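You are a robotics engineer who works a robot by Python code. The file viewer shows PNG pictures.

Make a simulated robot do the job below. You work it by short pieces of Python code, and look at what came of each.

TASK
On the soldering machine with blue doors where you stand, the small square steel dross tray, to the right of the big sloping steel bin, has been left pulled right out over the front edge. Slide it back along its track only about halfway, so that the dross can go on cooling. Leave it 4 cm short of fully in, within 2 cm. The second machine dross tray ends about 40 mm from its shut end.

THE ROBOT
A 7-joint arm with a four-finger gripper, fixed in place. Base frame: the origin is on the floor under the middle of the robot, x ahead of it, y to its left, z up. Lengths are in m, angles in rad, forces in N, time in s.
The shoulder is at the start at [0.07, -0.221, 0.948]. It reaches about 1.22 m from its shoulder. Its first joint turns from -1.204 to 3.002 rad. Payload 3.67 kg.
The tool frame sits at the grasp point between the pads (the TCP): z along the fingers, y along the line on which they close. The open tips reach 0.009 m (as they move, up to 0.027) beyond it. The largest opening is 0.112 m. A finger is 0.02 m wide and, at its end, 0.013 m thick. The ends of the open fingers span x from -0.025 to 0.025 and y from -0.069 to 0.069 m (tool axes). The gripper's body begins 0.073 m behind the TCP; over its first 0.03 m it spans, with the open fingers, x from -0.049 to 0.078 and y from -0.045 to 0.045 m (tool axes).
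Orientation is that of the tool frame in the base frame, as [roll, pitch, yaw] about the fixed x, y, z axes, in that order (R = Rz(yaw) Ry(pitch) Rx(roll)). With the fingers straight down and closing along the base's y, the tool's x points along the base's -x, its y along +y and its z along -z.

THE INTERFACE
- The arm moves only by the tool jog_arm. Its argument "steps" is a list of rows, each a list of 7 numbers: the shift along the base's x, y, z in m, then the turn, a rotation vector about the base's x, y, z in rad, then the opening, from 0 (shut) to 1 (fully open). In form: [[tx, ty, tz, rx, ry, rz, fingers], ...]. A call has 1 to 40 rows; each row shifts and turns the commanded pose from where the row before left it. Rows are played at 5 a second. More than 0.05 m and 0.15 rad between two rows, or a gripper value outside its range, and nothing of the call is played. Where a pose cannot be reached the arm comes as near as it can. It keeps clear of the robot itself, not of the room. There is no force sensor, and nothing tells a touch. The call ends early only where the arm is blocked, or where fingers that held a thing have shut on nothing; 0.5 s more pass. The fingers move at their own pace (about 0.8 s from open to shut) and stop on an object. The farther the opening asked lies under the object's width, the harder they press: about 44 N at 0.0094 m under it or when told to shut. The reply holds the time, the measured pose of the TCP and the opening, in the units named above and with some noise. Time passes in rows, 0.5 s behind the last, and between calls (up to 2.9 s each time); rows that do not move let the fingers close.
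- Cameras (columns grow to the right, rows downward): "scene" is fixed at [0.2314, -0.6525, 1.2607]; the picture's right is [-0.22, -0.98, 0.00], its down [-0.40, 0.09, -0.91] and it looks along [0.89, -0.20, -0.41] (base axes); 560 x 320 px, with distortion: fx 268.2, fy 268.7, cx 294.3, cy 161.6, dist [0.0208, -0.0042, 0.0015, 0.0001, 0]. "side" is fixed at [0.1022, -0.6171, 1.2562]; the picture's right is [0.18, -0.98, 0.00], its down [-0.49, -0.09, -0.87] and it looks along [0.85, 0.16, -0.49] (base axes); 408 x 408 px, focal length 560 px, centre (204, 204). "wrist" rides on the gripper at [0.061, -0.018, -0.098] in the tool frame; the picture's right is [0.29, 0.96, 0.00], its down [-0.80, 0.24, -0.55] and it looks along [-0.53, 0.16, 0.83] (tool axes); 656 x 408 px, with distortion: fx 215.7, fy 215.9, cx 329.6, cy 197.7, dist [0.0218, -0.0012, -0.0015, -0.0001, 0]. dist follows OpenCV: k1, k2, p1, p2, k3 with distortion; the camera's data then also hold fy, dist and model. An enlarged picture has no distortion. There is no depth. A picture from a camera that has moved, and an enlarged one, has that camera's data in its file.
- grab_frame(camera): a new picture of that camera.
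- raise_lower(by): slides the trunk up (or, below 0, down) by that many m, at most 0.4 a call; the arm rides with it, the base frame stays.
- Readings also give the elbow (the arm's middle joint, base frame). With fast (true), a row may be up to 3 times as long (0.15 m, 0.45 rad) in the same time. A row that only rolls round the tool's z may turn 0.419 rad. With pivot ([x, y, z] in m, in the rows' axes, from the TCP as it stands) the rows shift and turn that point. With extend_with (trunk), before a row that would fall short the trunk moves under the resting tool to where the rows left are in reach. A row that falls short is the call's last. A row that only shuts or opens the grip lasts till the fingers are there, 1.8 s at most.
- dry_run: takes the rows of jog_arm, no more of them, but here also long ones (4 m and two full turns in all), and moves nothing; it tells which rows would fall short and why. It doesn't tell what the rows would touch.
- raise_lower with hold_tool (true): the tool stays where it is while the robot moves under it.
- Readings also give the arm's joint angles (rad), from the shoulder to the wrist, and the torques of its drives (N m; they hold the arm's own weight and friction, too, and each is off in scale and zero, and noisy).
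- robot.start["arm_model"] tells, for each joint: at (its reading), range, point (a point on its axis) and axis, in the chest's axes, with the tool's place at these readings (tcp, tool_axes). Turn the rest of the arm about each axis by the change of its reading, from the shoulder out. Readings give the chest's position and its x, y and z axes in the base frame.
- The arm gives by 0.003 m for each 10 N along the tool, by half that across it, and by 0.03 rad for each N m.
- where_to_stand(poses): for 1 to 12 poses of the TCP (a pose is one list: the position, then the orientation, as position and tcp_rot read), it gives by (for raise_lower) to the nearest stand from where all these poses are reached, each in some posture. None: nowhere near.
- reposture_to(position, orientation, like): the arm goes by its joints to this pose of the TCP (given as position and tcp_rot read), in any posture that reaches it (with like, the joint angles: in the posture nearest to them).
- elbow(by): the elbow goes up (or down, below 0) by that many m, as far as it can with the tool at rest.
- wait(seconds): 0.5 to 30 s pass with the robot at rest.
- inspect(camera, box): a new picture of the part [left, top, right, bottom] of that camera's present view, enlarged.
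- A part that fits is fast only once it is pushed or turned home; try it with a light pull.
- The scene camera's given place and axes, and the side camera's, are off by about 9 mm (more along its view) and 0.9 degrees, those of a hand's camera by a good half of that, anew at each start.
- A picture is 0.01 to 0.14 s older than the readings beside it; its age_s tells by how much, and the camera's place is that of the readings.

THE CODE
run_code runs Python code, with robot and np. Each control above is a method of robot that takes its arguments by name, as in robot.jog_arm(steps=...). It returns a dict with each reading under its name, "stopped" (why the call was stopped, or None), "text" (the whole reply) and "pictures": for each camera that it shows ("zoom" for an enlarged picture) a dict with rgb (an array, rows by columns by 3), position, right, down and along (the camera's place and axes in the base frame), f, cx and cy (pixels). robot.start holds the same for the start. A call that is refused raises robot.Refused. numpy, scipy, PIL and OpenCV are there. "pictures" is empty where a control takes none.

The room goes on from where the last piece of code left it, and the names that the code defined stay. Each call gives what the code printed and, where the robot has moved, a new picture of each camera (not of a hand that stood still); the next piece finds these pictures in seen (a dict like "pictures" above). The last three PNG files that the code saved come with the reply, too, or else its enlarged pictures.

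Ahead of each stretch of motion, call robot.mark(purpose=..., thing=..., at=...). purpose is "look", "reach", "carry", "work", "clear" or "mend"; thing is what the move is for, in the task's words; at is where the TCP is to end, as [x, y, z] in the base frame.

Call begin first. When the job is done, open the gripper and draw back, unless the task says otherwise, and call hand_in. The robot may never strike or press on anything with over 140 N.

Request:
begin()

```text
The code runs in /workdir/runs/start0.
t: 0.0
position: [0.781, -0.4053, 1.0222]
tcp_rot: [-3.141, 0.002, -3.141]
width: 0.112
joint angles: [2.663, 0.239, -0.077, 1.45, -0.188, -1.201, -0.11]
joint torques: [42.51, -12.95, 6.58, -16.71, 0.0, 0.14, 0.07]
elbow: [0.3327, -0.347, 1.3814]
trunk travel left (down, up): [-0.396, 0.444]
chest position: [-0.0083, -0.0003, 0.9488]
chest axes: [[1.0, -0.0002, 0.0084], [0.0002, 1.0, 0.0004], [-0.0084, -0.0004, 1.0]]
at 0 s; pictures: scene, wrist, side
```

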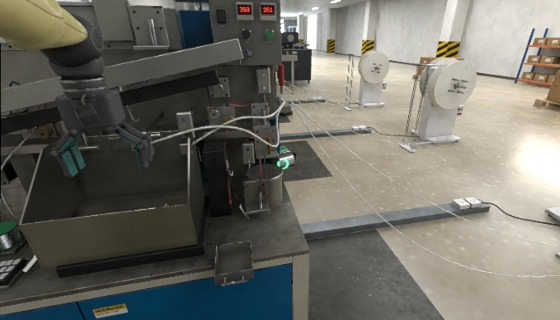

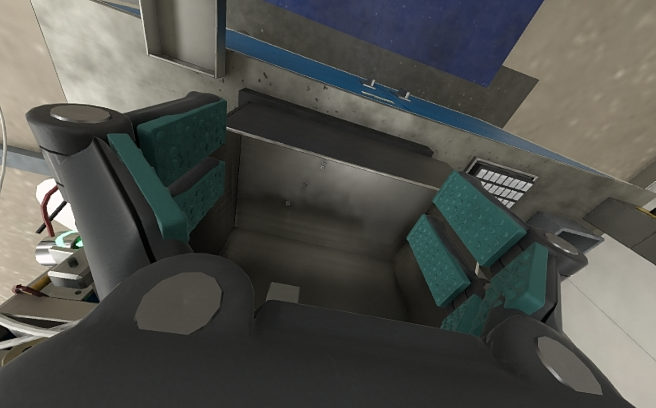

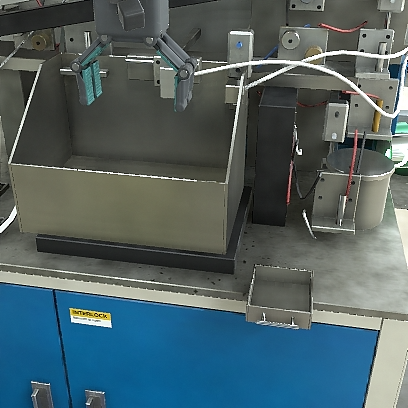

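```python
print(robot.start.keys())
print(robot.start['arm_model'])
for k,v in robot.start['pictures'].items():
    print(k,{a:b for a,b in v.items() if a!='rgb'})
from PIL import Image
Z={}
def zoom(cam,box,name):
    r=robot.inspect(camera=cam,box=box)
    p=r['pictures']['zoom']
    Z[name]=p
    Image.fromarray(p['rgb']).save(name+'.png')
    print(name,p['rgb'].shape,{a:b for a,b in p.items() if a!='rgb'})
    return p
zoom('side',[230,245,330,345],'s1')
zoom('scene',[195,220,275,300],'c1')
zoom('side',[190,150,408,368],'s2')
```

```text
dict_keys(['stopped', 'text', 't', 'position', 'tcp_rot', 'width', 'joint angles', 'joint torques', 'elbow', 'trunk travel left (down, up)', 'chest position', 'chest axes', 'pictures', 'arm_model'])
{'at': [2.6632, 0.23876, -0.07662, 1.45037, -0.18902, -1.20131, -0.10996], 'range': [[-1.15192, 2.96706], [-0.40143, 2.56563], [-2.56563, 2.56563], [0.03491, 2.51327], [-2.86234, 2.86234], [-2.00713, 2.00713], [-3.00197, 3.00197]], 'point': [[0.0779, -0.1358, -0.0021], [0.0779, -0.2211, -0.002], [0.1488, -0.2579, 0.1319], [0.3462, -0.3466, 0.4269], [0.5003, -0.3706, 0.4025], [0.801, -0.404, 0.2799], [0.8001, -0.404, 0.225]], 'axis': [[0.0, -1.0, 0.0004], [0.8839, -0.0002, -0.4677], [0.4545, -0.2361, 0.8589], [0.178, 0.9689, 0.1721], [0.9211, -0.1025, -0.3756], [-0.1097, -0.994, 0.0021], [-0.0157, -0.0003, -0.9999]], 'slides': [False, False, False, False, False, False, False], 'tcp': [0.7975, -0.4041, 0.0585], 'tool_axes': [[-0.9999, 0.0, 0.0157], [0.0, 1.0, -0.0003], [-0.0157, -0.0003, -0.9999]]}
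scene {'position': array([ 0.2314, -0.6525,  1.2607]), 'right': array([-0.2174, -0.9761,  0.    ]), 'down': array([-0.4015,  0.0894, -0.9115]), 'along': array([ 0.8897, -0.1982, -0.4114]), 'f': 268.2, 'cx': 294.3, 'cy': 161.6, 'fy': 268.7, 'dist': array([ 0.0208, -0.0042,  0.0015,  0.0001,  0.    ]), 'model': 'radial', 'age_s': 0.06}
wrist {'position': array([ 0.7186, -0.4235,  1.1197]), 'right': array([-2.872e-01,  9.578e-01,  9.000e-04]), 'down': array([0.7968, 0.2384, 0.5553]), 'along': array([ 0.5316,  0.1603, -0.8317]), 'f': 215.7, 'cx': 329.6, 'cy': 197.7, 'fy': 215.9, 'dist': array([ 0.0218, -0.0012, -0.0015, -0.0001,  0.    ]), 'model': 'radial', 'age_s': 0.045}
side {'position': array([ 0.1022, -0.6171,  1.2562]), 'right': array([ 0.1814, -0.9834,  0.    ]), 'down': array([-0.4862, -0.0897, -0.8693]), 'along': array([ 0.8548,  0.1576, -0.4944]), 'f': 560.5, 'cx': 204.0, 'cy': 204.0, 'age_s': 0.085}
s1 (408, 408, 3) {'position': array([ 0.1022, -0.6171,  1.2562]), 'right': array([ 0.1814, -0.9834,  0.    ]), 'down': array([-0.4862, -0.0897, -0.8693]), 'along': array([ 0.8548,  0.1576, -0.4944]), 'f': 2286.8, 'cx': -106.1, 'cy': -167.3, 'age_s': 0.085}
c1 (318, 560, 3) {'position': array([ 0.2314, -0.6525,  1.2607]), 'right': array([-0.2174, -0.9761,  0.    ]), 'down': array([-0.4015,  0.0894, -0.9115]), 'along': array([ 0.8897, -0.1982, -0.4114]), 'f': 1077.5, 'cx': 517.1, 'cy': -232.9, 'age_s': 0.06}
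s2 (408, 408, 3) {'position': array([ 0.1022, -0.6171,  1.2562]), 'right': array([ 0.1814, -0.9834,  0.    ]), 'down': array([-0.4862, -0.0897, -0.8693]), 'along': array([ 0.8548,  0.1576, -0.4944]), 'f': 1049.0, 'cx': 26.2, 'cy': 101.1, 'age_s': 0.085}
at 0 s; pictures: s1.png, c1.png, s2.png
```

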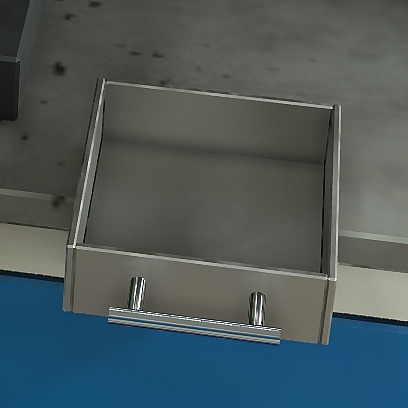

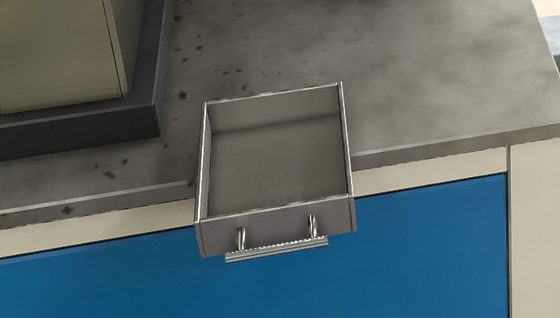

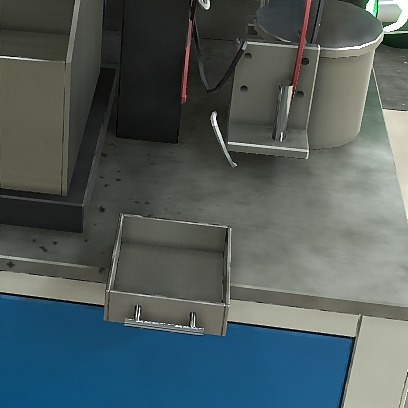

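```python
zoom('wrist',[110,0,270,100],'w1')
zoom('scene',[190,232,283,292],'c2')
zoom('side',[243,258,319,334],'s3')
```

```text
w1 (412, 656, 3) {'position': array([ 0.7186, -0.4235,  1.1197]), 'right': array([-2.872e-01,  9.578e-01,  9.000e-04]), 'down': array([0.7968, 0.2384, 0.5553]), 'along': array([ 0.5316,  0.1603, -0.8317]), 'f': 902.3, 'cx': 897.9, 'cy': 808.2, 'age_s': 0.045}
c2 (318, 560, 3) {'position': array([ 0.2314, -0.6525,  1.2607]), 'right': array([-0.2174, -0.9761,  0.    ]), 'down': array([-0.4015,  0.0894, -0.9115]), 'along': array([ 0.8897, -0.1982, -0.4114]), 'f': 1436.3, 'cx': 588.0, 'cy': -374.1, 'age_s': 0.06}
s3 (408, 408, 3) {'position': array([ 0.1022, -0.6171,  1.2562]), 'right': array([ 0.1814, -0.9834,  0.    ]), 'down': array([-0.4862, -0.0897, -0.8693]), 'along': array([ 0.8548,  0.1576, -0.4944]), 'f': 3008.9, 'cx': -209.4, 'cy': -289.9, 'age_s': 0.085}
at 0 s; pictures: w1.png, c2.png, s3.png
```

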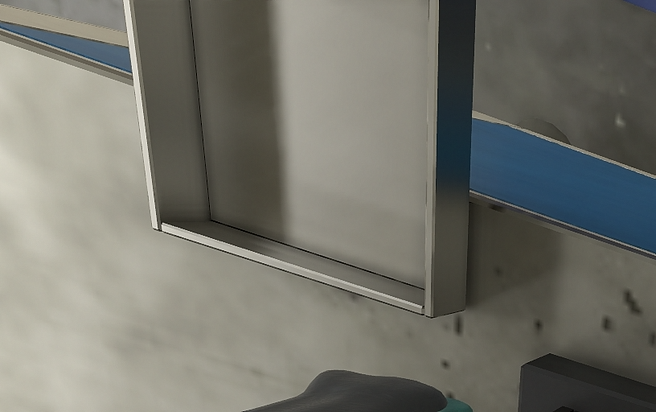

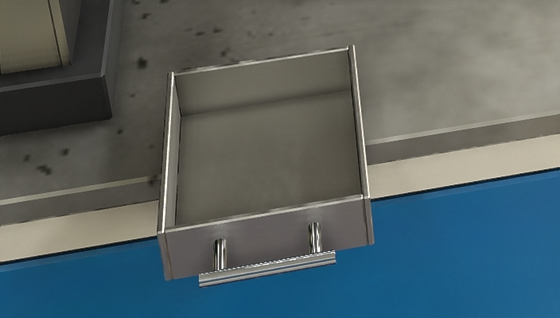

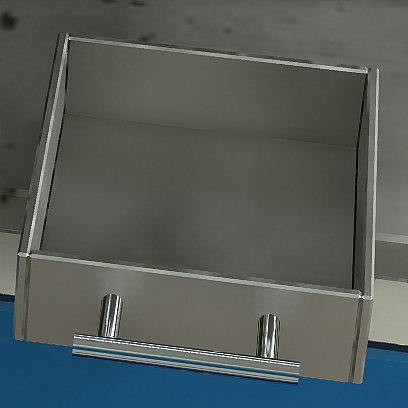

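```python
def ray(p,uv):
    d=p['along']+p['right']*(uv[0]-p['cx'])/p['f']+p['down']*(uv[1]-p['cy'])/p.get('fy',p['f'])
    return np.array(p['position']),d/np.linalg.norm(d)
def tri(obs):
    A=np.zeros((3,3));b=np.zeros(3);R=[]
    for n,uv in obs:
        o,d=ray(Z[n],uv);M=np.eye(3)-np.outer(d,d);A+=M;b+=M@o;R.append((o,M))
    x=np.linalg.solve(A,b)
    return x.round(4),[round(float(np.linalg.norm(M@(x-o))),4) for o,M in R]
def onz(n,uv,z):
    o,d=ray(Z[n],uv);return (o+d*(z-o[2])/d[2]).round(4)
P={'BL':[('s3',(63,34)),('c2',(170,72)),('w1',(430,316))],
'BR':[('s3',(374,68)),('c2',(352,46)),('w1',(156,230))],
'FL':[('s3',(23,253)),('c2',(161,232))],
'FR':[('s3',(366,296)),('c2',(366,196))],
'FLb':[('s3',(19,339)),('c2',(168,279))],
'FRb':[('s3',(356,383)),('c2',(371,244))],
'HL':[('s3',(73,345)),('c2',(199,280))],
'HR':[('s3',(299,372)),('c2',(335,257))],
'bincorner':[('s1',(19,62)),('c2',(103,77)),('w1',(524,367))],
'bincornerb':[('s1',(18,120)),('c2',(112,117)),('w1',(549,353))]}
for k,o in P.items():
    print(k,tri(o), tri(o[:2])[0] if len(o)>2 else '')
```

```text
BL (array([ 0.7972, -0.5697,  0.7697]), [0.0104, 0.0133, 0.0033]) [ 1.0013 -0.5496  0.6129]
BR (array([ 0.7972, -0.6562,  0.7692]), [0.0104, 0.0136, 0.0033]) [ 1.0295 -0.6649  0.5905]
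FL (array([ 0.8397, -0.5536,  0.6425]), [0.002, 0.002]) 
FR (array([ 0.8639, -0.6627,  0.6204]), [0.0004, 0.0004]) 
FLb (array([ 0.8395, -0.5535,  0.6076]), [0.0022, 0.0022]) 
FRb (array([ 0.8585, -0.6628,  0.5885]), [0.0001, 0.0001]) 
HL (array([ 0.817 , -0.5724,  0.6274]), [0.0019, 0.0019]) 
HR (array([ 0.8216, -0.6428,  0.6229]), [0.0005, 0.0005]) 
bincorner (array([ 0.8044, -0.5382,  0.7676]), [0.0099, 0.0125, 0.003]) [ 0.9873 -0.5113  0.6279]
bincornerb (array([ 0.8033, -0.5385,  0.7421]), [0.0102, 0.0135, 0.0039]) [ 0.9973 -0.5106  0.5864]
at 0 s; pictures: none, as the robot has not moved
```

```python
for k in ['BL','BR','FL','FR']:
    print(k,[ (n,onz(n,uv,0.77)) for n,uv in P[k]])
for k in ['HL','HR']:
    print(k,[ (n,onz(n,uv,0.757)) for n,uv in P[k]])
for k in ['FLb','FRb']:
    print(k,[ (n,onz(n,uv,0.742)) for n,uv in P[k]])
zoom('wrist',[200,60,480,260],'w2')
zoom('scene',[0,110,240,300],'c3')
zoom('side',[0,30,270,300],'s4')
```

```text
BL [('s3', array([ 0.7793, -0.5684,  0.77  ])), ('c2', array([ 0.8166, -0.5722,  0.77  ])), ('w1', array([ 0.7944, -0.5672,  0.77  ]))]
BR [('s3', array([ 0.779 , -0.6527,  0.77  ])), ('c2', array([ 0.8162, -0.6609,  0.77  ])), ('w1', array([ 0.7943, -0.653 ,  0.77  ]))]
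FL [('s3', array([ 0.6853, -0.5682,  0.77  ])), ('c2', array([ 0.7152, -0.5725,  0.77  ]))]
FR [('s3', array([ 0.6845, -0.6522,  0.77  ])), ('c2', array([ 0.7162, -0.66  ,  0.77  ]))]
HL [('s3', array([ 0.6687, -0.5829,  0.757 ])), ('c2', array([ 0.6981, -0.5874,  0.757 ]))]
HR [('s3', array([ 0.669 , -0.6377,  0.757 ])), ('c2', array([ 0.6977, -0.6444,  0.757 ]))]
FLb [('s3', array([ 0.6855, -0.5683,  0.742 ])), ('c2', array([ 0.7155, -0.5722,  0.742 ]))]
FRb [('s3', array([ 0.6846, -0.6524,  0.742 ])), ('c2', array([ 0.7153, -0.6604,  0.742 ]))]
w2 (412, 656, 3) {'position': array([ 0.7186, -0.4235,  1.1197]), 'right': array([-2.872e-01,  9.578e-01,  9.000e-04]), 'down': array([0.7968, 0.2384, 0.5553]), 'along': array([ 0.5316,  0.1603, -0.8317]), 'f': 447.9, 'cx': 306.8, 'cy': 282.3, 'age_s': 0.045}
c3 (318, 560, 3) {'position': array([ 0.2314, -0.6525,  1.2607]), 'right': array([-0.2174, -0.9761,  0.    ]), 'down': array([-0.4015,  0.0894, -0.9115]), 'along': array([ 0.8897, -0.1982, -0.4114]), 'f': 452.9, 'cx': 487.7, 'cy': 86.8, 'age_s': 0.06}
s4 (408, 408, 3) {'position': array([ 0.1022, -0.6171,  1.2562]), 'right': array([ 0.1814, -0.9834,  0.    ]), 'down': array([-0.4862, -0.0897, -0.8693]), 'along': array([ 0.8548,  0.1576, -0.4944]), 'f': 847.0, 'cx': 308.3, 'cy': 262.9, 'age_s': 0.085}
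at 0 s; pictures: w2.png, c3.png, s4.png
```

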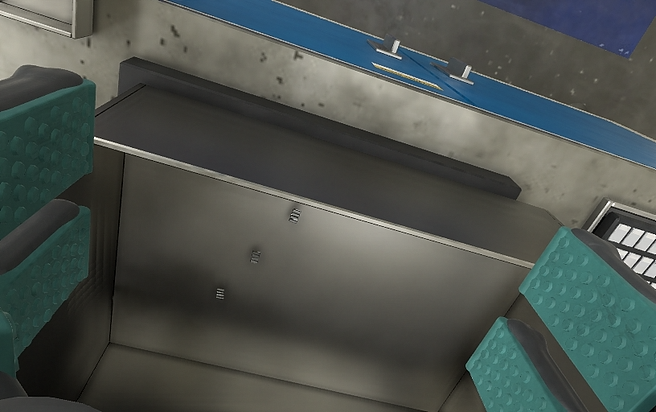

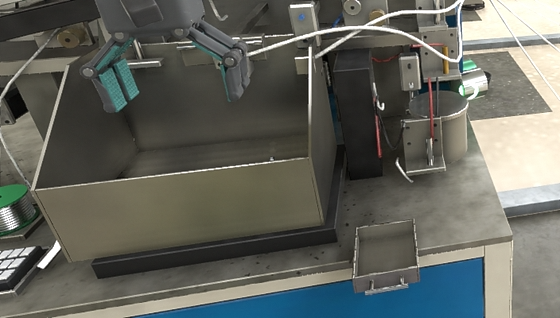

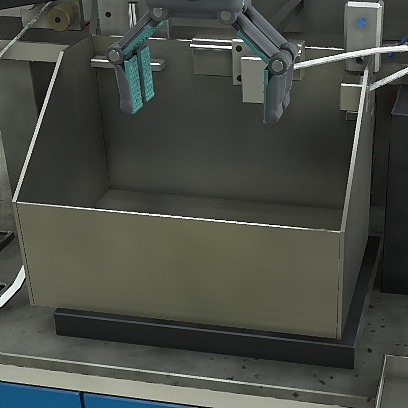

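```python
print('bin front top right',tri([('s4',(342,232)),('c3',(310,157)),('w2',(88,139))]))
print('table edge',onz('s1',(40,193),0.742),onz('s1',(400,238),0.742),onz('c2',(150,178),0.742),onz('c2',(540,116),0.742),onz('w1',(480,203),0.742),onz('w1',(120,82),0.742))
def path(pts,n,g0,g1=None):
    # bezier through control points, eased
    pts=np.array(pts,float)
    from math import comb
    m=len(pts)-1
    tt=np.linspace(0,1,400)
    C=sum(comb(m,i)*(tt**i*(1-tt)**(m-i))[:,None]*pts[i] for i in range(m+1))
    s=np.r_[0,np.cumsum(np.linalg.norm(np.diff(C,axis=0),axis=1))]
    u=np.linspace(0,1,n+1);e=0.35*u+0.65*(3*u**2-2*u**3)
    Q=np.stack([np.interp(e*s[-1],s,C[:,k]) for k in range(3)],1)
    D=np.diff(Q,axis=0)
    g=np.linspace(g0,g0 if g1 is None else g1,n+1)[1:]
    return [[*map(float,d),0,0,0,float(x)] for d,x in zip(D,g)],Q
p0=np.array(robot.start['position'])
rows,Q=path([p0,[0.68,-0.52,1.01],[0.635,-0.611,0.94],[0.632,-0.611,0.86]],10,1)
print(Q.round(3),np.linalg.norm(np.diff(Q,axis=0),axis=1).max())
print(robot.dry_run(steps=rows+[[0,0,-0.095,0,0,0,0],[0.065,0,0,0,0,0,0]])['text'])
```

```text
bin front top right (array([ 0.8194, -0.518 ,  0.8887]), [0.0086, 0.0145, 0.0075])
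table edge [ 0.7454 -0.5514  0.742 ] [ 0.7435 -0.6773  0.742 ] [ 0.7773 -0.5614  0.742 ] [ 0.7771 -0.7495  0.742 ] [ 0.7594 -0.5625  0.742 ] [ 0.7593 -0.6766  0.742 ]
[[ 0.781 -0.405  1.022]
 [ 0.77  -0.418  1.021]
 [ 0.752 -0.439  1.017]
 [ 0.73  -0.466  1.01 ]
 [ 0.707 -0.497  0.998]
 [ 0.684 -0.529  0.982]
 [ 0.664 -0.56   0.959]
 [ 0.648 -0.585  0.932]
 [ 0.638 -0.602  0.903]
 [ 0.633 -0.61   0.877]
 [ 0.632 -0.611  0.86 ]] 0.042858177644443544
every row is in reach
at 0 s; pictures: scene, wrist, side
```

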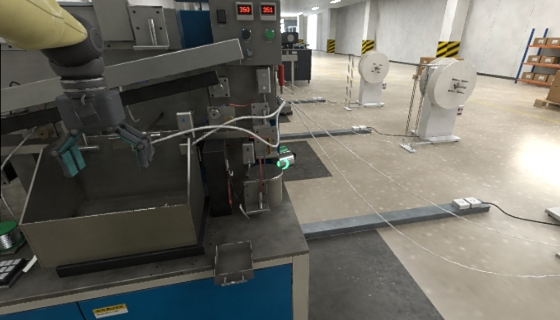

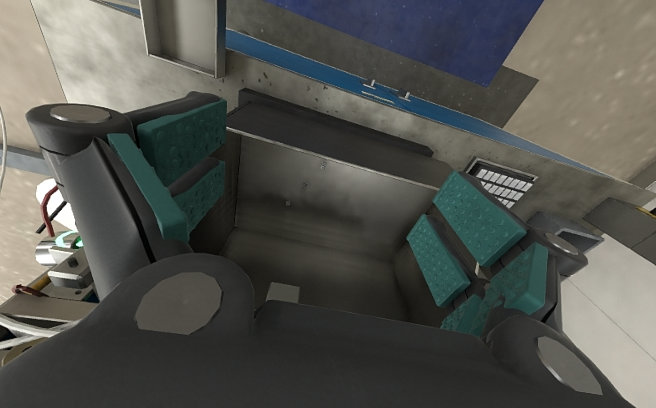

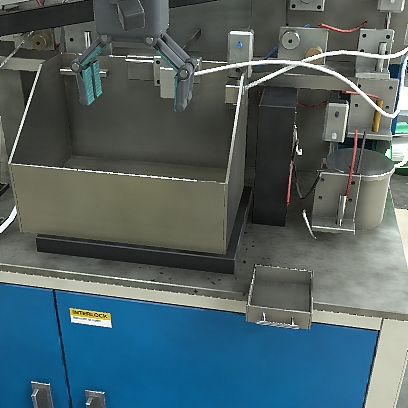

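```python
robot.mark(purpose='reach',thing='dross tray handle',at=[0.632,-0.611,0.86])
r=robot.jog_arm(steps=rows)
print(r['text'])
zoom('wrist',[220,110,440,300],'w3')
```

```text
t: 3.2
position: [0.6345, -0.61, 0.8575]
tcp_rot: [3.141, 0.002, -3.141]
width: 0.112
joint angles: [2.758, 0.51, -0.353, 1.735, -0.393, -0.892, -0.284]
joint torques: [33.71, -30.2, 10.33, -13.3, 0.15, 0.0, 0.08]
elbow: [0.2724, -0.4858, 1.3483]
joints allow a turn about the tool's z of: [4.363, -3.142]
trunk travel left (down, up): [-0.396, 0.444]
chest position: [-0.0082, -0.0005, 0.9492]
chest axes: [[1.0, 0.0, 0.0084], [0.0, 1.0, 0.0007], [-0.0084, -0.0007, 1.0]]
w3 (412, 656, 3) {'position': array([ 0.5725, -0.6303,  0.9551]), 'right': array([-0.2879,  0.9577,  0.0013]), 'down': array([0.7965, 0.2387, 0.5556]), 'along': array([ 0.5317,  0.161 , -0.8315]), 'f': 469.4, 'cx': 327.0, 'cy': 189.6, 'age_s': 0.052}
at 3 s; pictures: scene, wrist, side, w3.png
```

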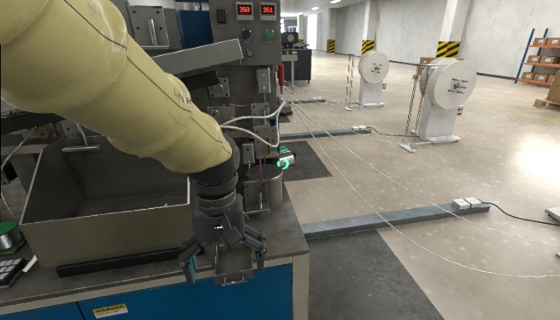

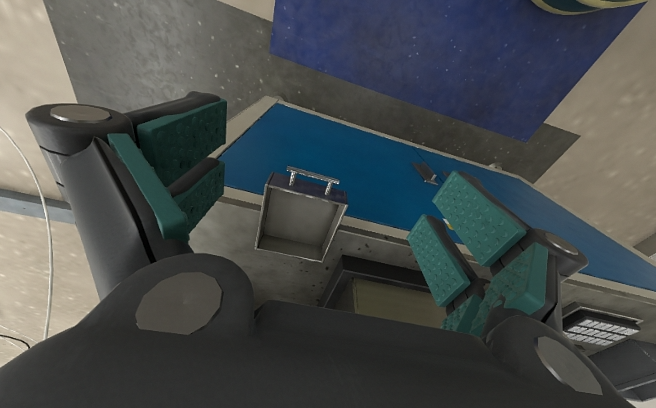

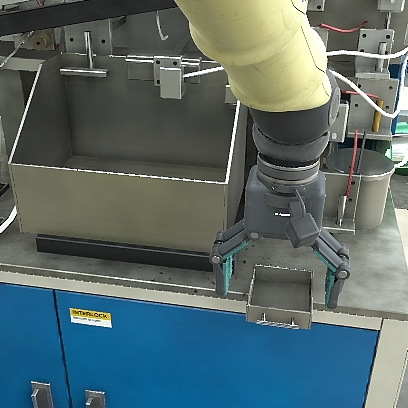

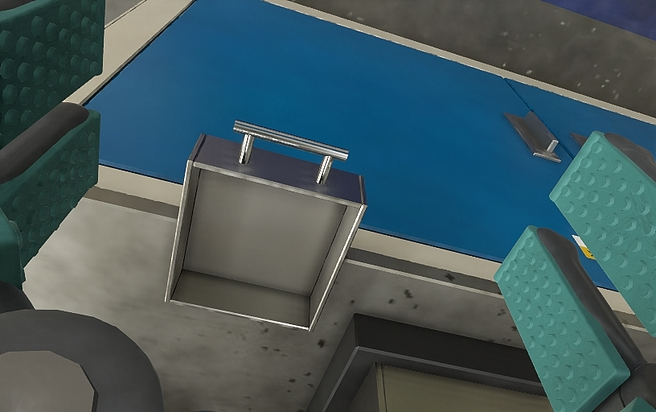

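```python
zoom('wrist',[240,158,370,270],'w4')
```

```text
w4 (412, 656, 3) {'position': array([ 0.5725, -0.6303,  0.9551]), 'right': array([-0.2879,  0.9577,  0.0013]), 'down': array([0.7965, 0.2387, 0.5556]), 'along': array([ 0.5317,  0.161 , -0.8315]), 'f': 794.6, 'cx': 417.9, 'cy': 145.8, 'age_s': 0.052}
at 3 s; pictures: w4.png
```

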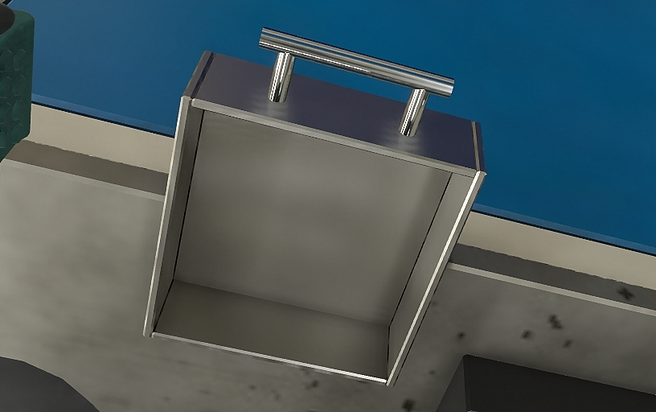

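```python
W={'BL':(390,385),'BR':(148,336),'FL':(481,172),'FR':(186,97),'FLb':(476,122),'FRb':(209,51),'HL':(453,87),'HR':(261,38)}
for k in ['BL','BR']:
    print(k,tri([P[k][2],('w4',W[k])]))
print(tri([('w1',(524,367)),('w3',(358,347))]),tri([('w1',(549,353)),('w3',(355,314))]))
from scipy.optimize import least_squares
from scipy.spatial.transform import Rotation as Rot
O={k:list(v) for k,v in P.items()}
for k in W:O[k].append(('w4',W[k]))
O['bincorner'].append(('w3',(358,347)));O['bincornerb'].append(('w3',(355,314)))
def proj(n,X,c):
    p=Z[n];R=np.array([p['right'],p['down'],p['along']])
    x=Rot.from_rotvec(c[3:]).apply(R@(np.array(X)-p['position'])+c[:3])
    return np.array([p['cx']+p['f']*x[0]/x[2],p['cy']+p['f']*x[1]/x[2]])
def model(v):
    xf,xb,yl,yr,zt,zb,xh,zh,hl,bx,by,bz,bz0,a=v[:14]
    yc=(yl+yr)/2
    M={'BL':[xb,yl,zt],'BR':[xb,yr,zt],'FL':[xf,yl,zt],'FR':[xf,yr,zt],'FLb':[xf,yl,zb],'FRb':[xf,yr,zb],'HL':[xh,yc+hl,zh],'HR':[xh,yc-hl,zh]}
    c=np.array([xf,yc,0])
    M={k:Rot.from_rotvec([0,0,a]).apply(np.array(x)-c)+c for k,x in M.items()}
    M['bincorner']=[bx,by,bz];M['bincornerb']=[bx,by,bz0]
    return M
def cams(v):return {'s':v[14:20],'c':v[20:26],'w':v[26:32]}
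def res(v):
    M=model(v);C=cams(v);e=[]
    for k,o in O.items():
        for n,uv in o:e+=list((proj(n,M[k],C[n[0]])-uv)/2)
    for k,s in (('s',1),('c',1),('w',.55)):
        e+=list(C[k]/(s*np.array([.006,.006,.012,.011,.011,.011])))
    return np.array(e)
v0=np.r_[.698,.795,-.568,-.654,.77,.742,.682,.757,.028,.8,-.538,.767,.742,0,np.zeros(18)]
S=least_squares(res,v0);V=S.x
print(dict(zip('xf,xb,yl,yr,zt,zb,xh,zh,hl,bx,by,bz,bz0,a'.split(','),V[:14].round(4))),S.cost)
print(np.sqrt(np.diag(np.linalg.inv(S.jac.T@S.jac)))[:14].round(4))
CC=cams(V);print(CC)
def onzc(n,uv,z):
    s=least_squares(lambda x:proj(n,[*x,z],CC[n[0]])-uv,[.75,-.6]);return s.x.round(4)
print('edge',onzc('w4',(100,181),V[12]),onzc('w4',(550,288),V[12]),onzc('s1',(400,238),V[12]))
```

```text
BL (array([ 0.797 , -0.5716,  0.7629]), [0.0017, 0.0017])
BR (array([ 0.7963, -0.6587,  0.7633]), [0.0012, 0.0012])
(array([ 0.8039, -0.5388,  0.7626]), [0.0012, 0.0012]) (array([ 0.803 , -0.5391,  0.736 ]), [0.002, 0.002])
{'xf': np.float64(0.7016), 'xb': np.float64(0.8007), 'yl': np.float64(-0.5705), 'yr': np.float64(-0.6581), 'zt': np.float64(0.7624), 'zb': np.float64(0.7337), 'xh': np.float64(0.6829), 'zh': np.float64(0.7507), 'hl': np.float64(0.0284), 'bx': np.float64(0.8071), 'by': np.float64(-0.5381), 'bz': np.float64(0.761), 'bz0': np.float64(0.734), 'a': np.float64(0.0024)} 9.116902570712066
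[0.0041 0.0044 0.0031 0.0031 0.0046 0.0047 0.0042 0.0048 0.0003 0.0043
 0.0033 0.0046 0.0047 0.0039]
{'s': array([-0.00312876,  0.00179537,  0.01310858, -0.00555611,  0.00134551,
        0.00618417]), 'c': array([-0.0026199 , -0.00572776,  0.00456986,  0.01175701,  0.00376136,
        0.00218456]), 'w': array([-0.00106493, -0.00191125, -0.00284793,  0.00024627,  0.00183417,
        0.00855815])}
edge [ 0.7624 -0.6863] [ 0.7629 -0.5197] [ 0.763  -0.6837]
at 3 s; pictures: none, as the robot has not moved
```

```python
p=np.array(r['position'])
rows,Q=path([p,[0.635,-0.613,0.80],[0.636,-0.614,0.765],[0.642,-0.614,0.757]],6,1,0)
for i,row in enumerate(rows): row[6]=max(0,1-(i+1)/4)
robot.mark(purpose='reach',thing='dross tray handle',at=[0.642,-0.614,0.757])
r=robot.jog_arm(steps=rows)
print(r['text'])
zoom('wrist',[180,120,480,330],'w5')
zoom('side',[220,250,340,370],'s5')
zoom('scene',[190,232,283,312],'c5')
```

```text
t: 4.9
position: [0.6411, -0.6125, 0.7577]
tcp_rot: [3.14, 0.005, 3.142]
width: 0.0
joint angles: [2.615, 0.553, -0.333, 1.747, -0.403, -0.738, -0.278]
joint torques: [37.08, -29.29, 9.9, -11.9, 0.1, 0.28, 0.08]
elbow: [0.3202, -0.5055, 1.3058]
joints allow a turn about the tool's z of: [4.363, -3.316]
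trunk travel left (down, up): [-0.396, 0.444]
chest position: [-0.0084, -0.0004, 0.9493]
chest axes: [[1.0, -0.0001, 0.0086], [0.0001, 1.0, 0.0005], [-0.0086, -0.0005, 1.0]]
w5 (412, 656, 3) {'position': array([ 0.5789, -0.6312,  0.8578]), 'right': array([-0.2882,  0.9575,  0.003 ]), 'down': array([0.7951, 0.2375, 0.558 ]), 'along': array([ 0.5337,  0.1632, -0.8299]), 'f': 425.2, 'cx': 327.0, 'cy': 152.3, 'age_s': 0.023}
s5 (408, 408, 3) {'position': array([ 0.1022, -0.6171,  1.2562]), 'right': array([ 0.1814, -0.9834,  0.    ]), 'down': array([-0.4862, -0.0897, -0.8693]), 'along': array([ 0.8548,  0.1576, -0.4944]), 'f': 1905.7, 'cx': -54.4, 'cy': -156.4, 'age_s': 0.063}
c5 (318, 560, 3) {'position': array([ 0.2314, -0.6525,  1.2607]), 'right': array([-0.2174, -0.9761,  0.    ]), 'down': array([-0.4015,  0.0894, -0.9115]), 'along': array([ 0.8897, -0.1982, -0.4114]), 'f': 1079.8, 'cx': 511.5, 'cy': -281.3, 'age_s': 0.105}
at 5 s; pictures: scene, wrist, side, w5.png, s5.png, c5.png
```

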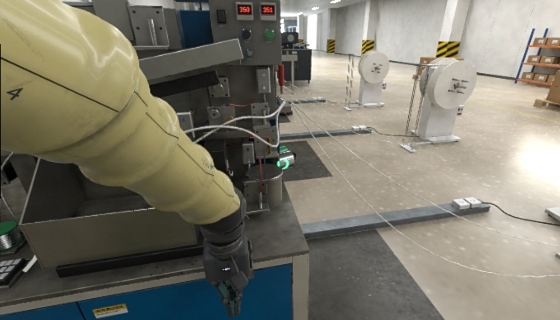

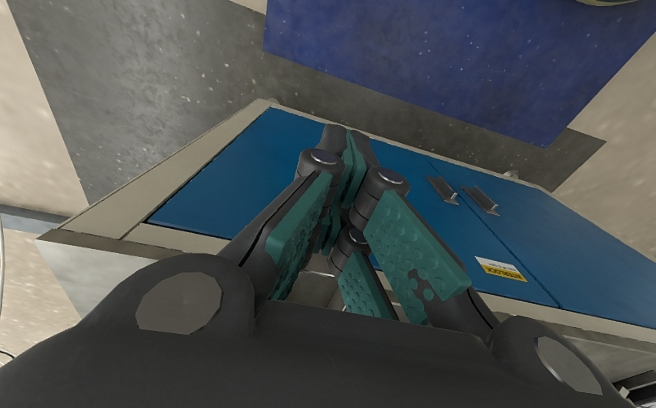

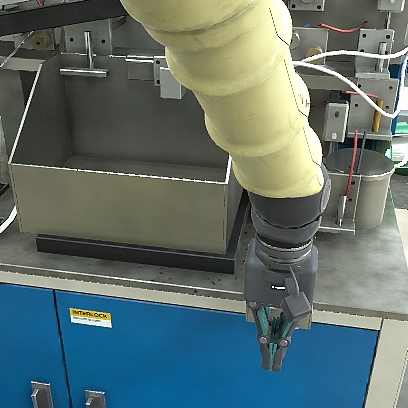

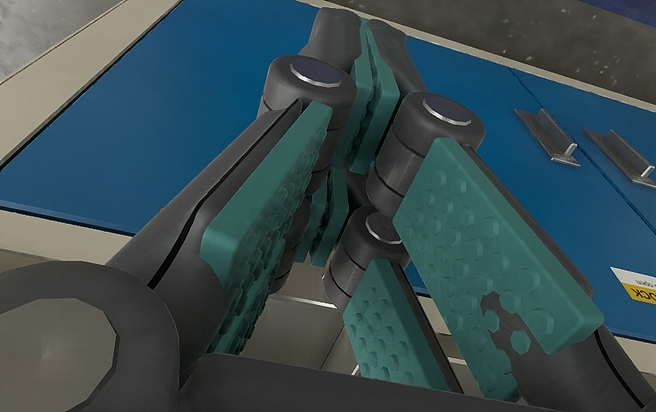

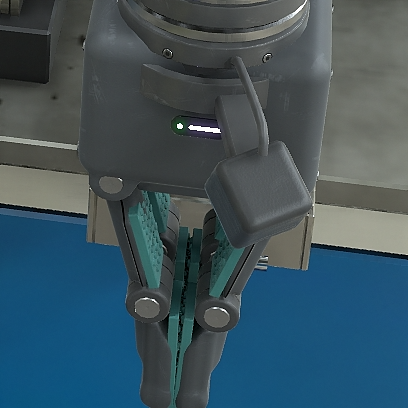

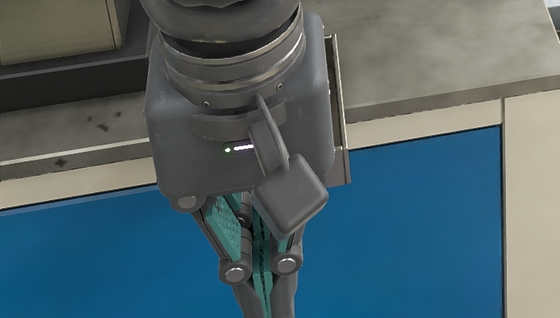

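```python
print('tip check',proj('s5',[0.618,-0.6125,0.7577-0.025],CC['s']),proj('s5',[0.618,-0.6125,0.7577-0.015],CC['s']))
print('tray before',onzc('s5',(304,270),V[5]),onzc('s5',(90,242),V[5]),onzc('c5',(332,35),V[4]))
dx=[0.006,0.007,0.007,0.007,0.007,0.007,0.006,0.004,0.003]
robot.mark(purpose='work',thing='dross tray',at=[0.695,-0.613,0.757])
r=robot.jog_arm(steps=[[d,0,0,0,0,0,0] for d in dx])
print(r['text'])
zoom('wrist',[180,120,480,330],'w6')
zoom('side',[220,230,340,350],'s6')
zoom('scene',[190,217,283,297],'c6')
```

```text
tip check [174.5854112  405.90464954] [176.29737434 386.30416736]
tray before [ 0.7013 -0.6582] [ 0.7016 -0.5705] [ 0.8006 -0.6571]
t: 7.1
position: [0.6938, -0.6129, 0.7582]
tcp_rot: [3.14, 0.005, 3.142]
width: 0.0
joint angles: [2.524, 0.555, -0.255, 1.618, -0.386, -0.801, -0.271]
joint torques: [41.82, -28.17, 9.02, -12.93, 0.02, 0.17, 0.08]
elbow: [0.352, -0.5031, 1.2834]
joints allow a turn about the tool's z of: [4.363, -3.142]
trunk travel left (down, up): [-0.396, 0.444]
chest position: [-0.0082, -0.0005, 0.9492]
chest axes: [[1.0, 0.0, 0.0084], [0.0, 1.0, 0.0007], [-0.0084, -0.0007, 1.0]]
w6 (412, 656, 3) {'position': array([ 0.6315, -0.633 ,  0.8551]), 'right': array([-0.2886,  0.9575,  0.0013]), 'down': array([0.7954, 0.2389, 0.5571]), 'along': array([ 0.5331,  0.1618, -0.8305]), 'f': 425.2, 'cx': 327.0, 'cy': 152.3, 'age_s': 0.05}
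s6 (408, 408, 3) {'position': array([ 0.1022, -0.6171,  1.2562]), 'right': array([ 0.1814, -0.9834,  0.    ]), 'down': array([-0.4862, -0.0897, -0.8693]), 'along': array([ 0.8548,  0.1576, -0.4944]), 'f': 1905.7, 'cx': -54.4, 'cy': -88.4, 'age_s': 0.123}
c6 (318, 560, 3) {'position': array([ 0.2314, -0.6525,  1.2607]), 'right': array([-0.2174, -0.9761,  0.    ]), 'down': array([-0.4015,  0.0894, -0.9115]), 'along': array([ 0.8897, -0.1982, -0.4114]), 'f': 1077.5, 'cx': 511.1, 'cy': -221.0, 'age_s': 0.098}
at 7 s; pictures: scene, wrist, side, w6.png, s6.png, c6.png
```

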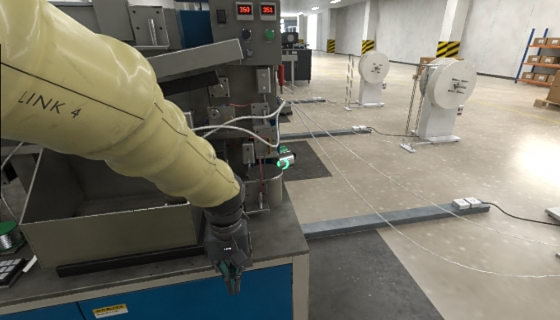

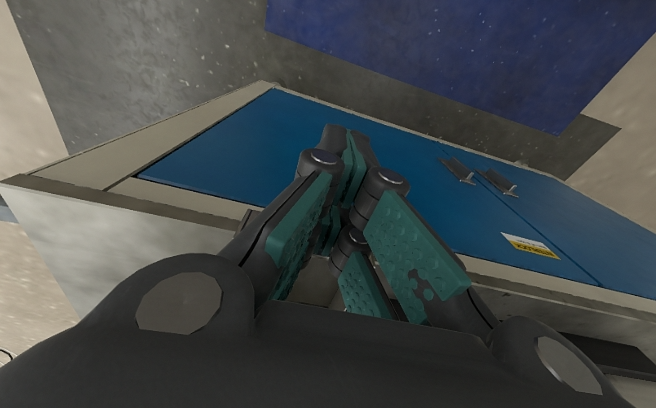

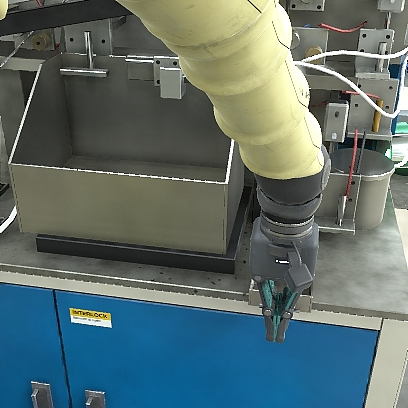

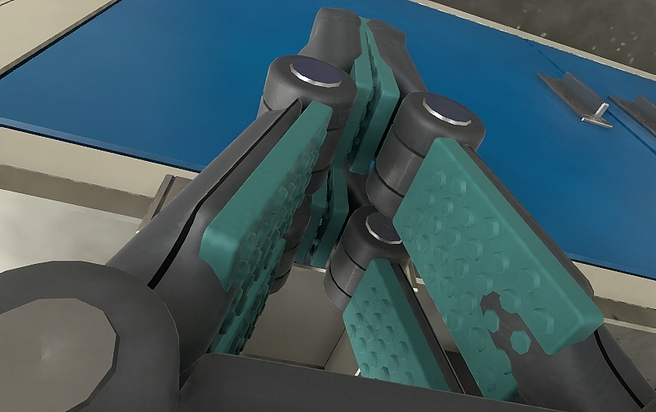

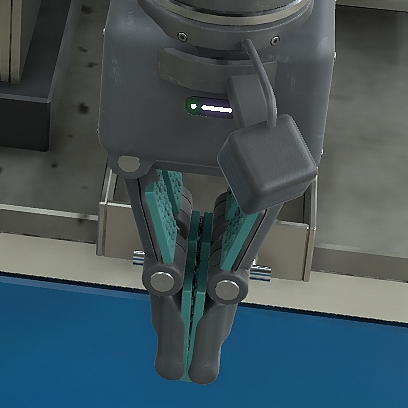

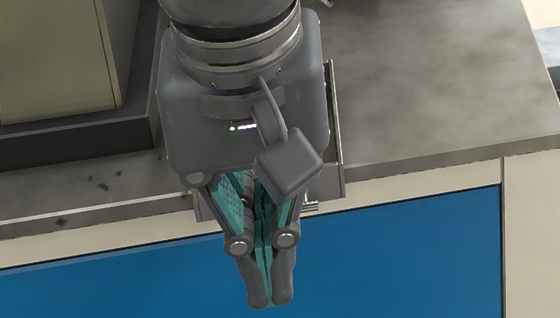

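```python
print(onzc('s6',(306,281),V[5])-[V[0],V[3]],onzc('s6',(99,255),V[5])-[V[0],V[2]],onzc('c6',(330,60),V[4])-[V[1],V[3]],onzc('w6',(169,175),V[5])-[V[0],V[3]])
```

```text
[ 3.56069762e-02 -3.97839327e-05] [0.03580698 0.0004475 ] [3.55630148e-02 6.02160673e-05] [ 0.03570698 -0.00033978]
at 7 s; pictures: none, as the robot has not moved
```

```python
robot.mark(purpose='work',thing='dross tray',at=[0.699,-0.613,0.758])
r=robot.jog_arm(steps=[[0.003,0,0,0,0,0,0],[0.002,0,0,0,0,0,0]])
print(r['position'],r['stopped'])
zoom('side',[220,230,340,350],'s7')
```

```text
[0.6976, -0.6143, 0.7578] None
s7 (408, 408, 3) {'position': array([ 0.1022, -0.6171,  1.2562]), 'right': array([ 0.1814, -0.9834,  0.    ]), 'down': array([-0.4862, -0.0897, -0.8693]), 'along': array([ 0.8548,  0.1576, -0.4944]), 'f': 1905.7, 'cx': -54.4, 'cy': -88.4, 'age_s': 0.07}
at 8 s; pictures: scene, wrist, side, s7.png
```

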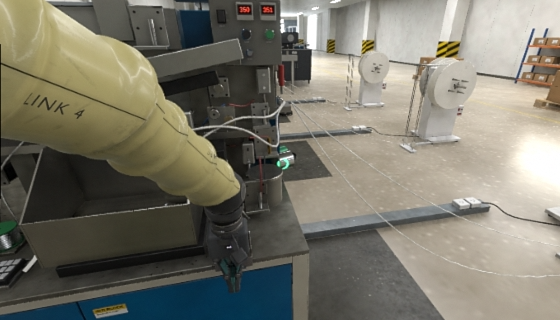

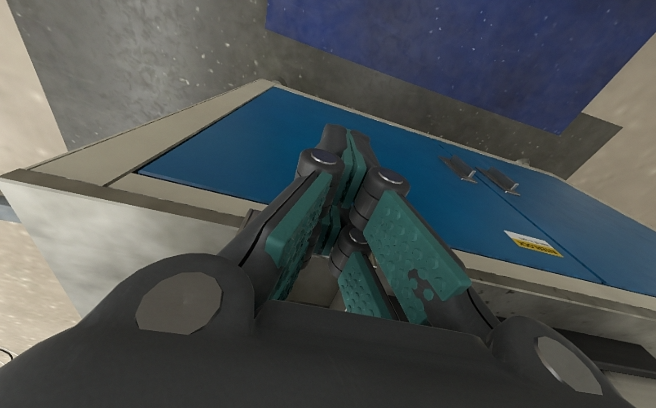

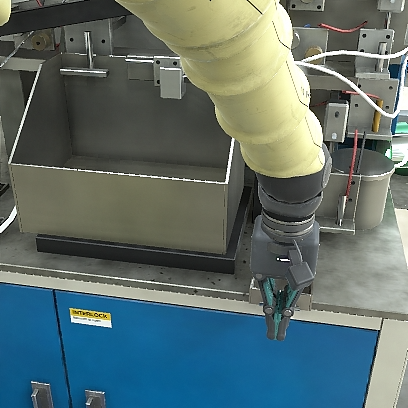

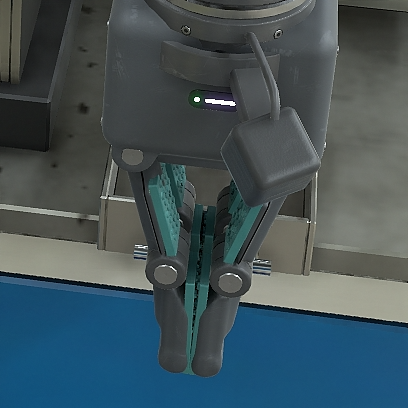

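```python
print(onzc('s7',(306,275),V[5])-[V[0],V[3]],onzc('s7',(100,249),V[5])-[V[0],V[2]])
p=np.array(r['position'])
rows,Q=path([p,[0.655,-0.614,0.76],[0.64,-0.613,0.80],[0.634,-0.612,0.87]],7,0)
for row,g in zip(rows,[0,0,0.25,0.5,0.75,1,1]): row[6]=g
robot.mark(purpose='clear',thing='dross tray',at=[0.634,-0.612,0.87])
r=robot.jog_arm(steps=rows)
print(r['text'])
zoom('side',[230,230,330,330],'s8')
zoom('wrist',[240,168,370,280],'w8')
```

```text
[ 3.95069762e-02 -3.97839327e-05] [0.03990698 0.0004475 ]
t: 9.7
position: [0.6365, -0.6125, 0.8704]
tcp_rot: [3.141, 0.0, 3.142]
width: 0.112
joint angles: [2.768, 0.508, -0.349, 1.719, -0.393, -0.92, -0.286]
joint torques: [34.12, -30.32, 10.23, -13.62, 0.2, 0.0, 0.11]
elbow: [0.2663, -0.4864, 1.351]
joints allow a turn about the tool's z of: [4.363, -3.142]
trunk travel left (down, up): [-0.396, 0.444]
chest position: [-0.0081, -0.0006, 0.9491]
chest axes: [[1.0, 0.0, 0.0084], [0.0, 1.0, 0.0007], [-0.0084, -0.0007, 1.0]]
s8 (408, 408, 3) {'position': array([ 0.1022, -0.6171,  1.2562]), 'right': array([ 0.1814, -0.9834,  0.    ]), 'down': array([-0.4862, -0.0897, -0.8693]), 'along': array([ 0.8548,  0.1576, -0.4944]), 'f': 2286.8, 'cx': -106.1, 'cy': -106.1, 'age_s': 0.115}
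w8 (412, 656, 3) {'position': array([ 0.5746, -0.6319,  0.97  ]), 'right': array([-0.2892,  0.9573,  0.0017]), 'down': array([0.797 , 0.2397, 0.5542]), 'along': array([ 0.5302,  0.1616, -0.8323]), 'f': 794.6, 'cx': 417.9, 'cy': 108.9, 'age_s': 0.042}
at 10 s; pictures: scene, wrist, side, s8.png, w8.png
```

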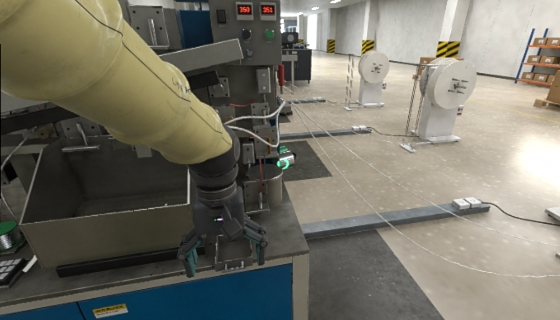

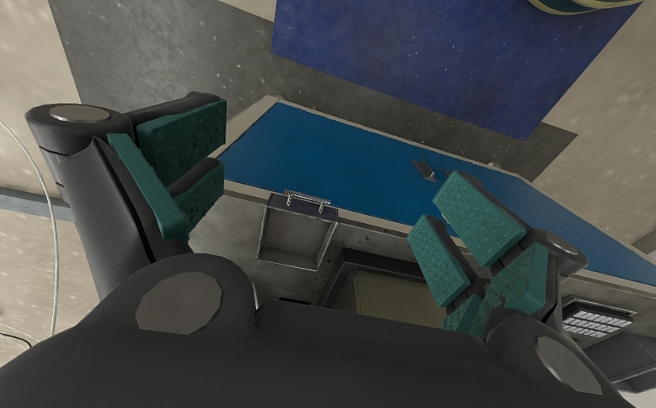

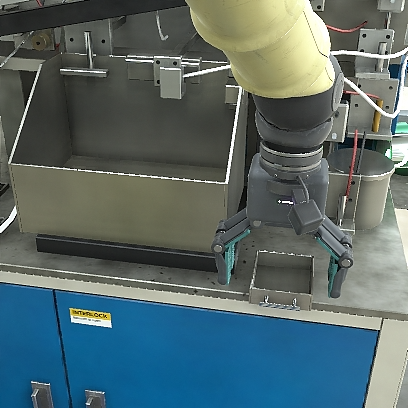

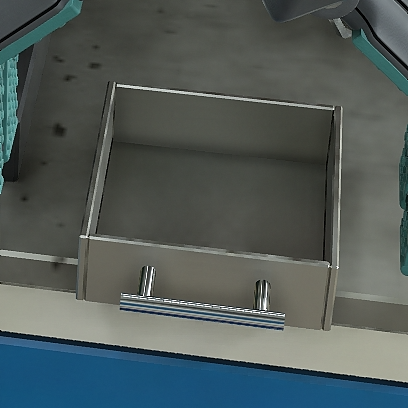

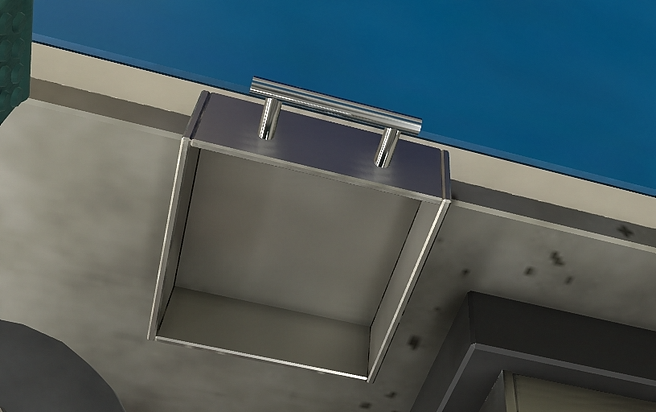

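```python
print(onzc('s8',(326,330),V[5])-[V[0],V[3]],onzc('s8',(112,82),V[4])-[V[1],V[2]],onzc('w8',(446,200),V[4])-[V[0],V[2]],onzc('w8',(151,340),V[4])-[V[1],V[3]])
```

```text
[0.03950698 0.00016022] [0.03936301 0.0003475 ] [0.03990698 0.0002475 ] [0.04196301 0.00066022]
at 10 s; pictures: none, as the robot has not moved
```

Request:
hand_in()

```text
Handed in.
```

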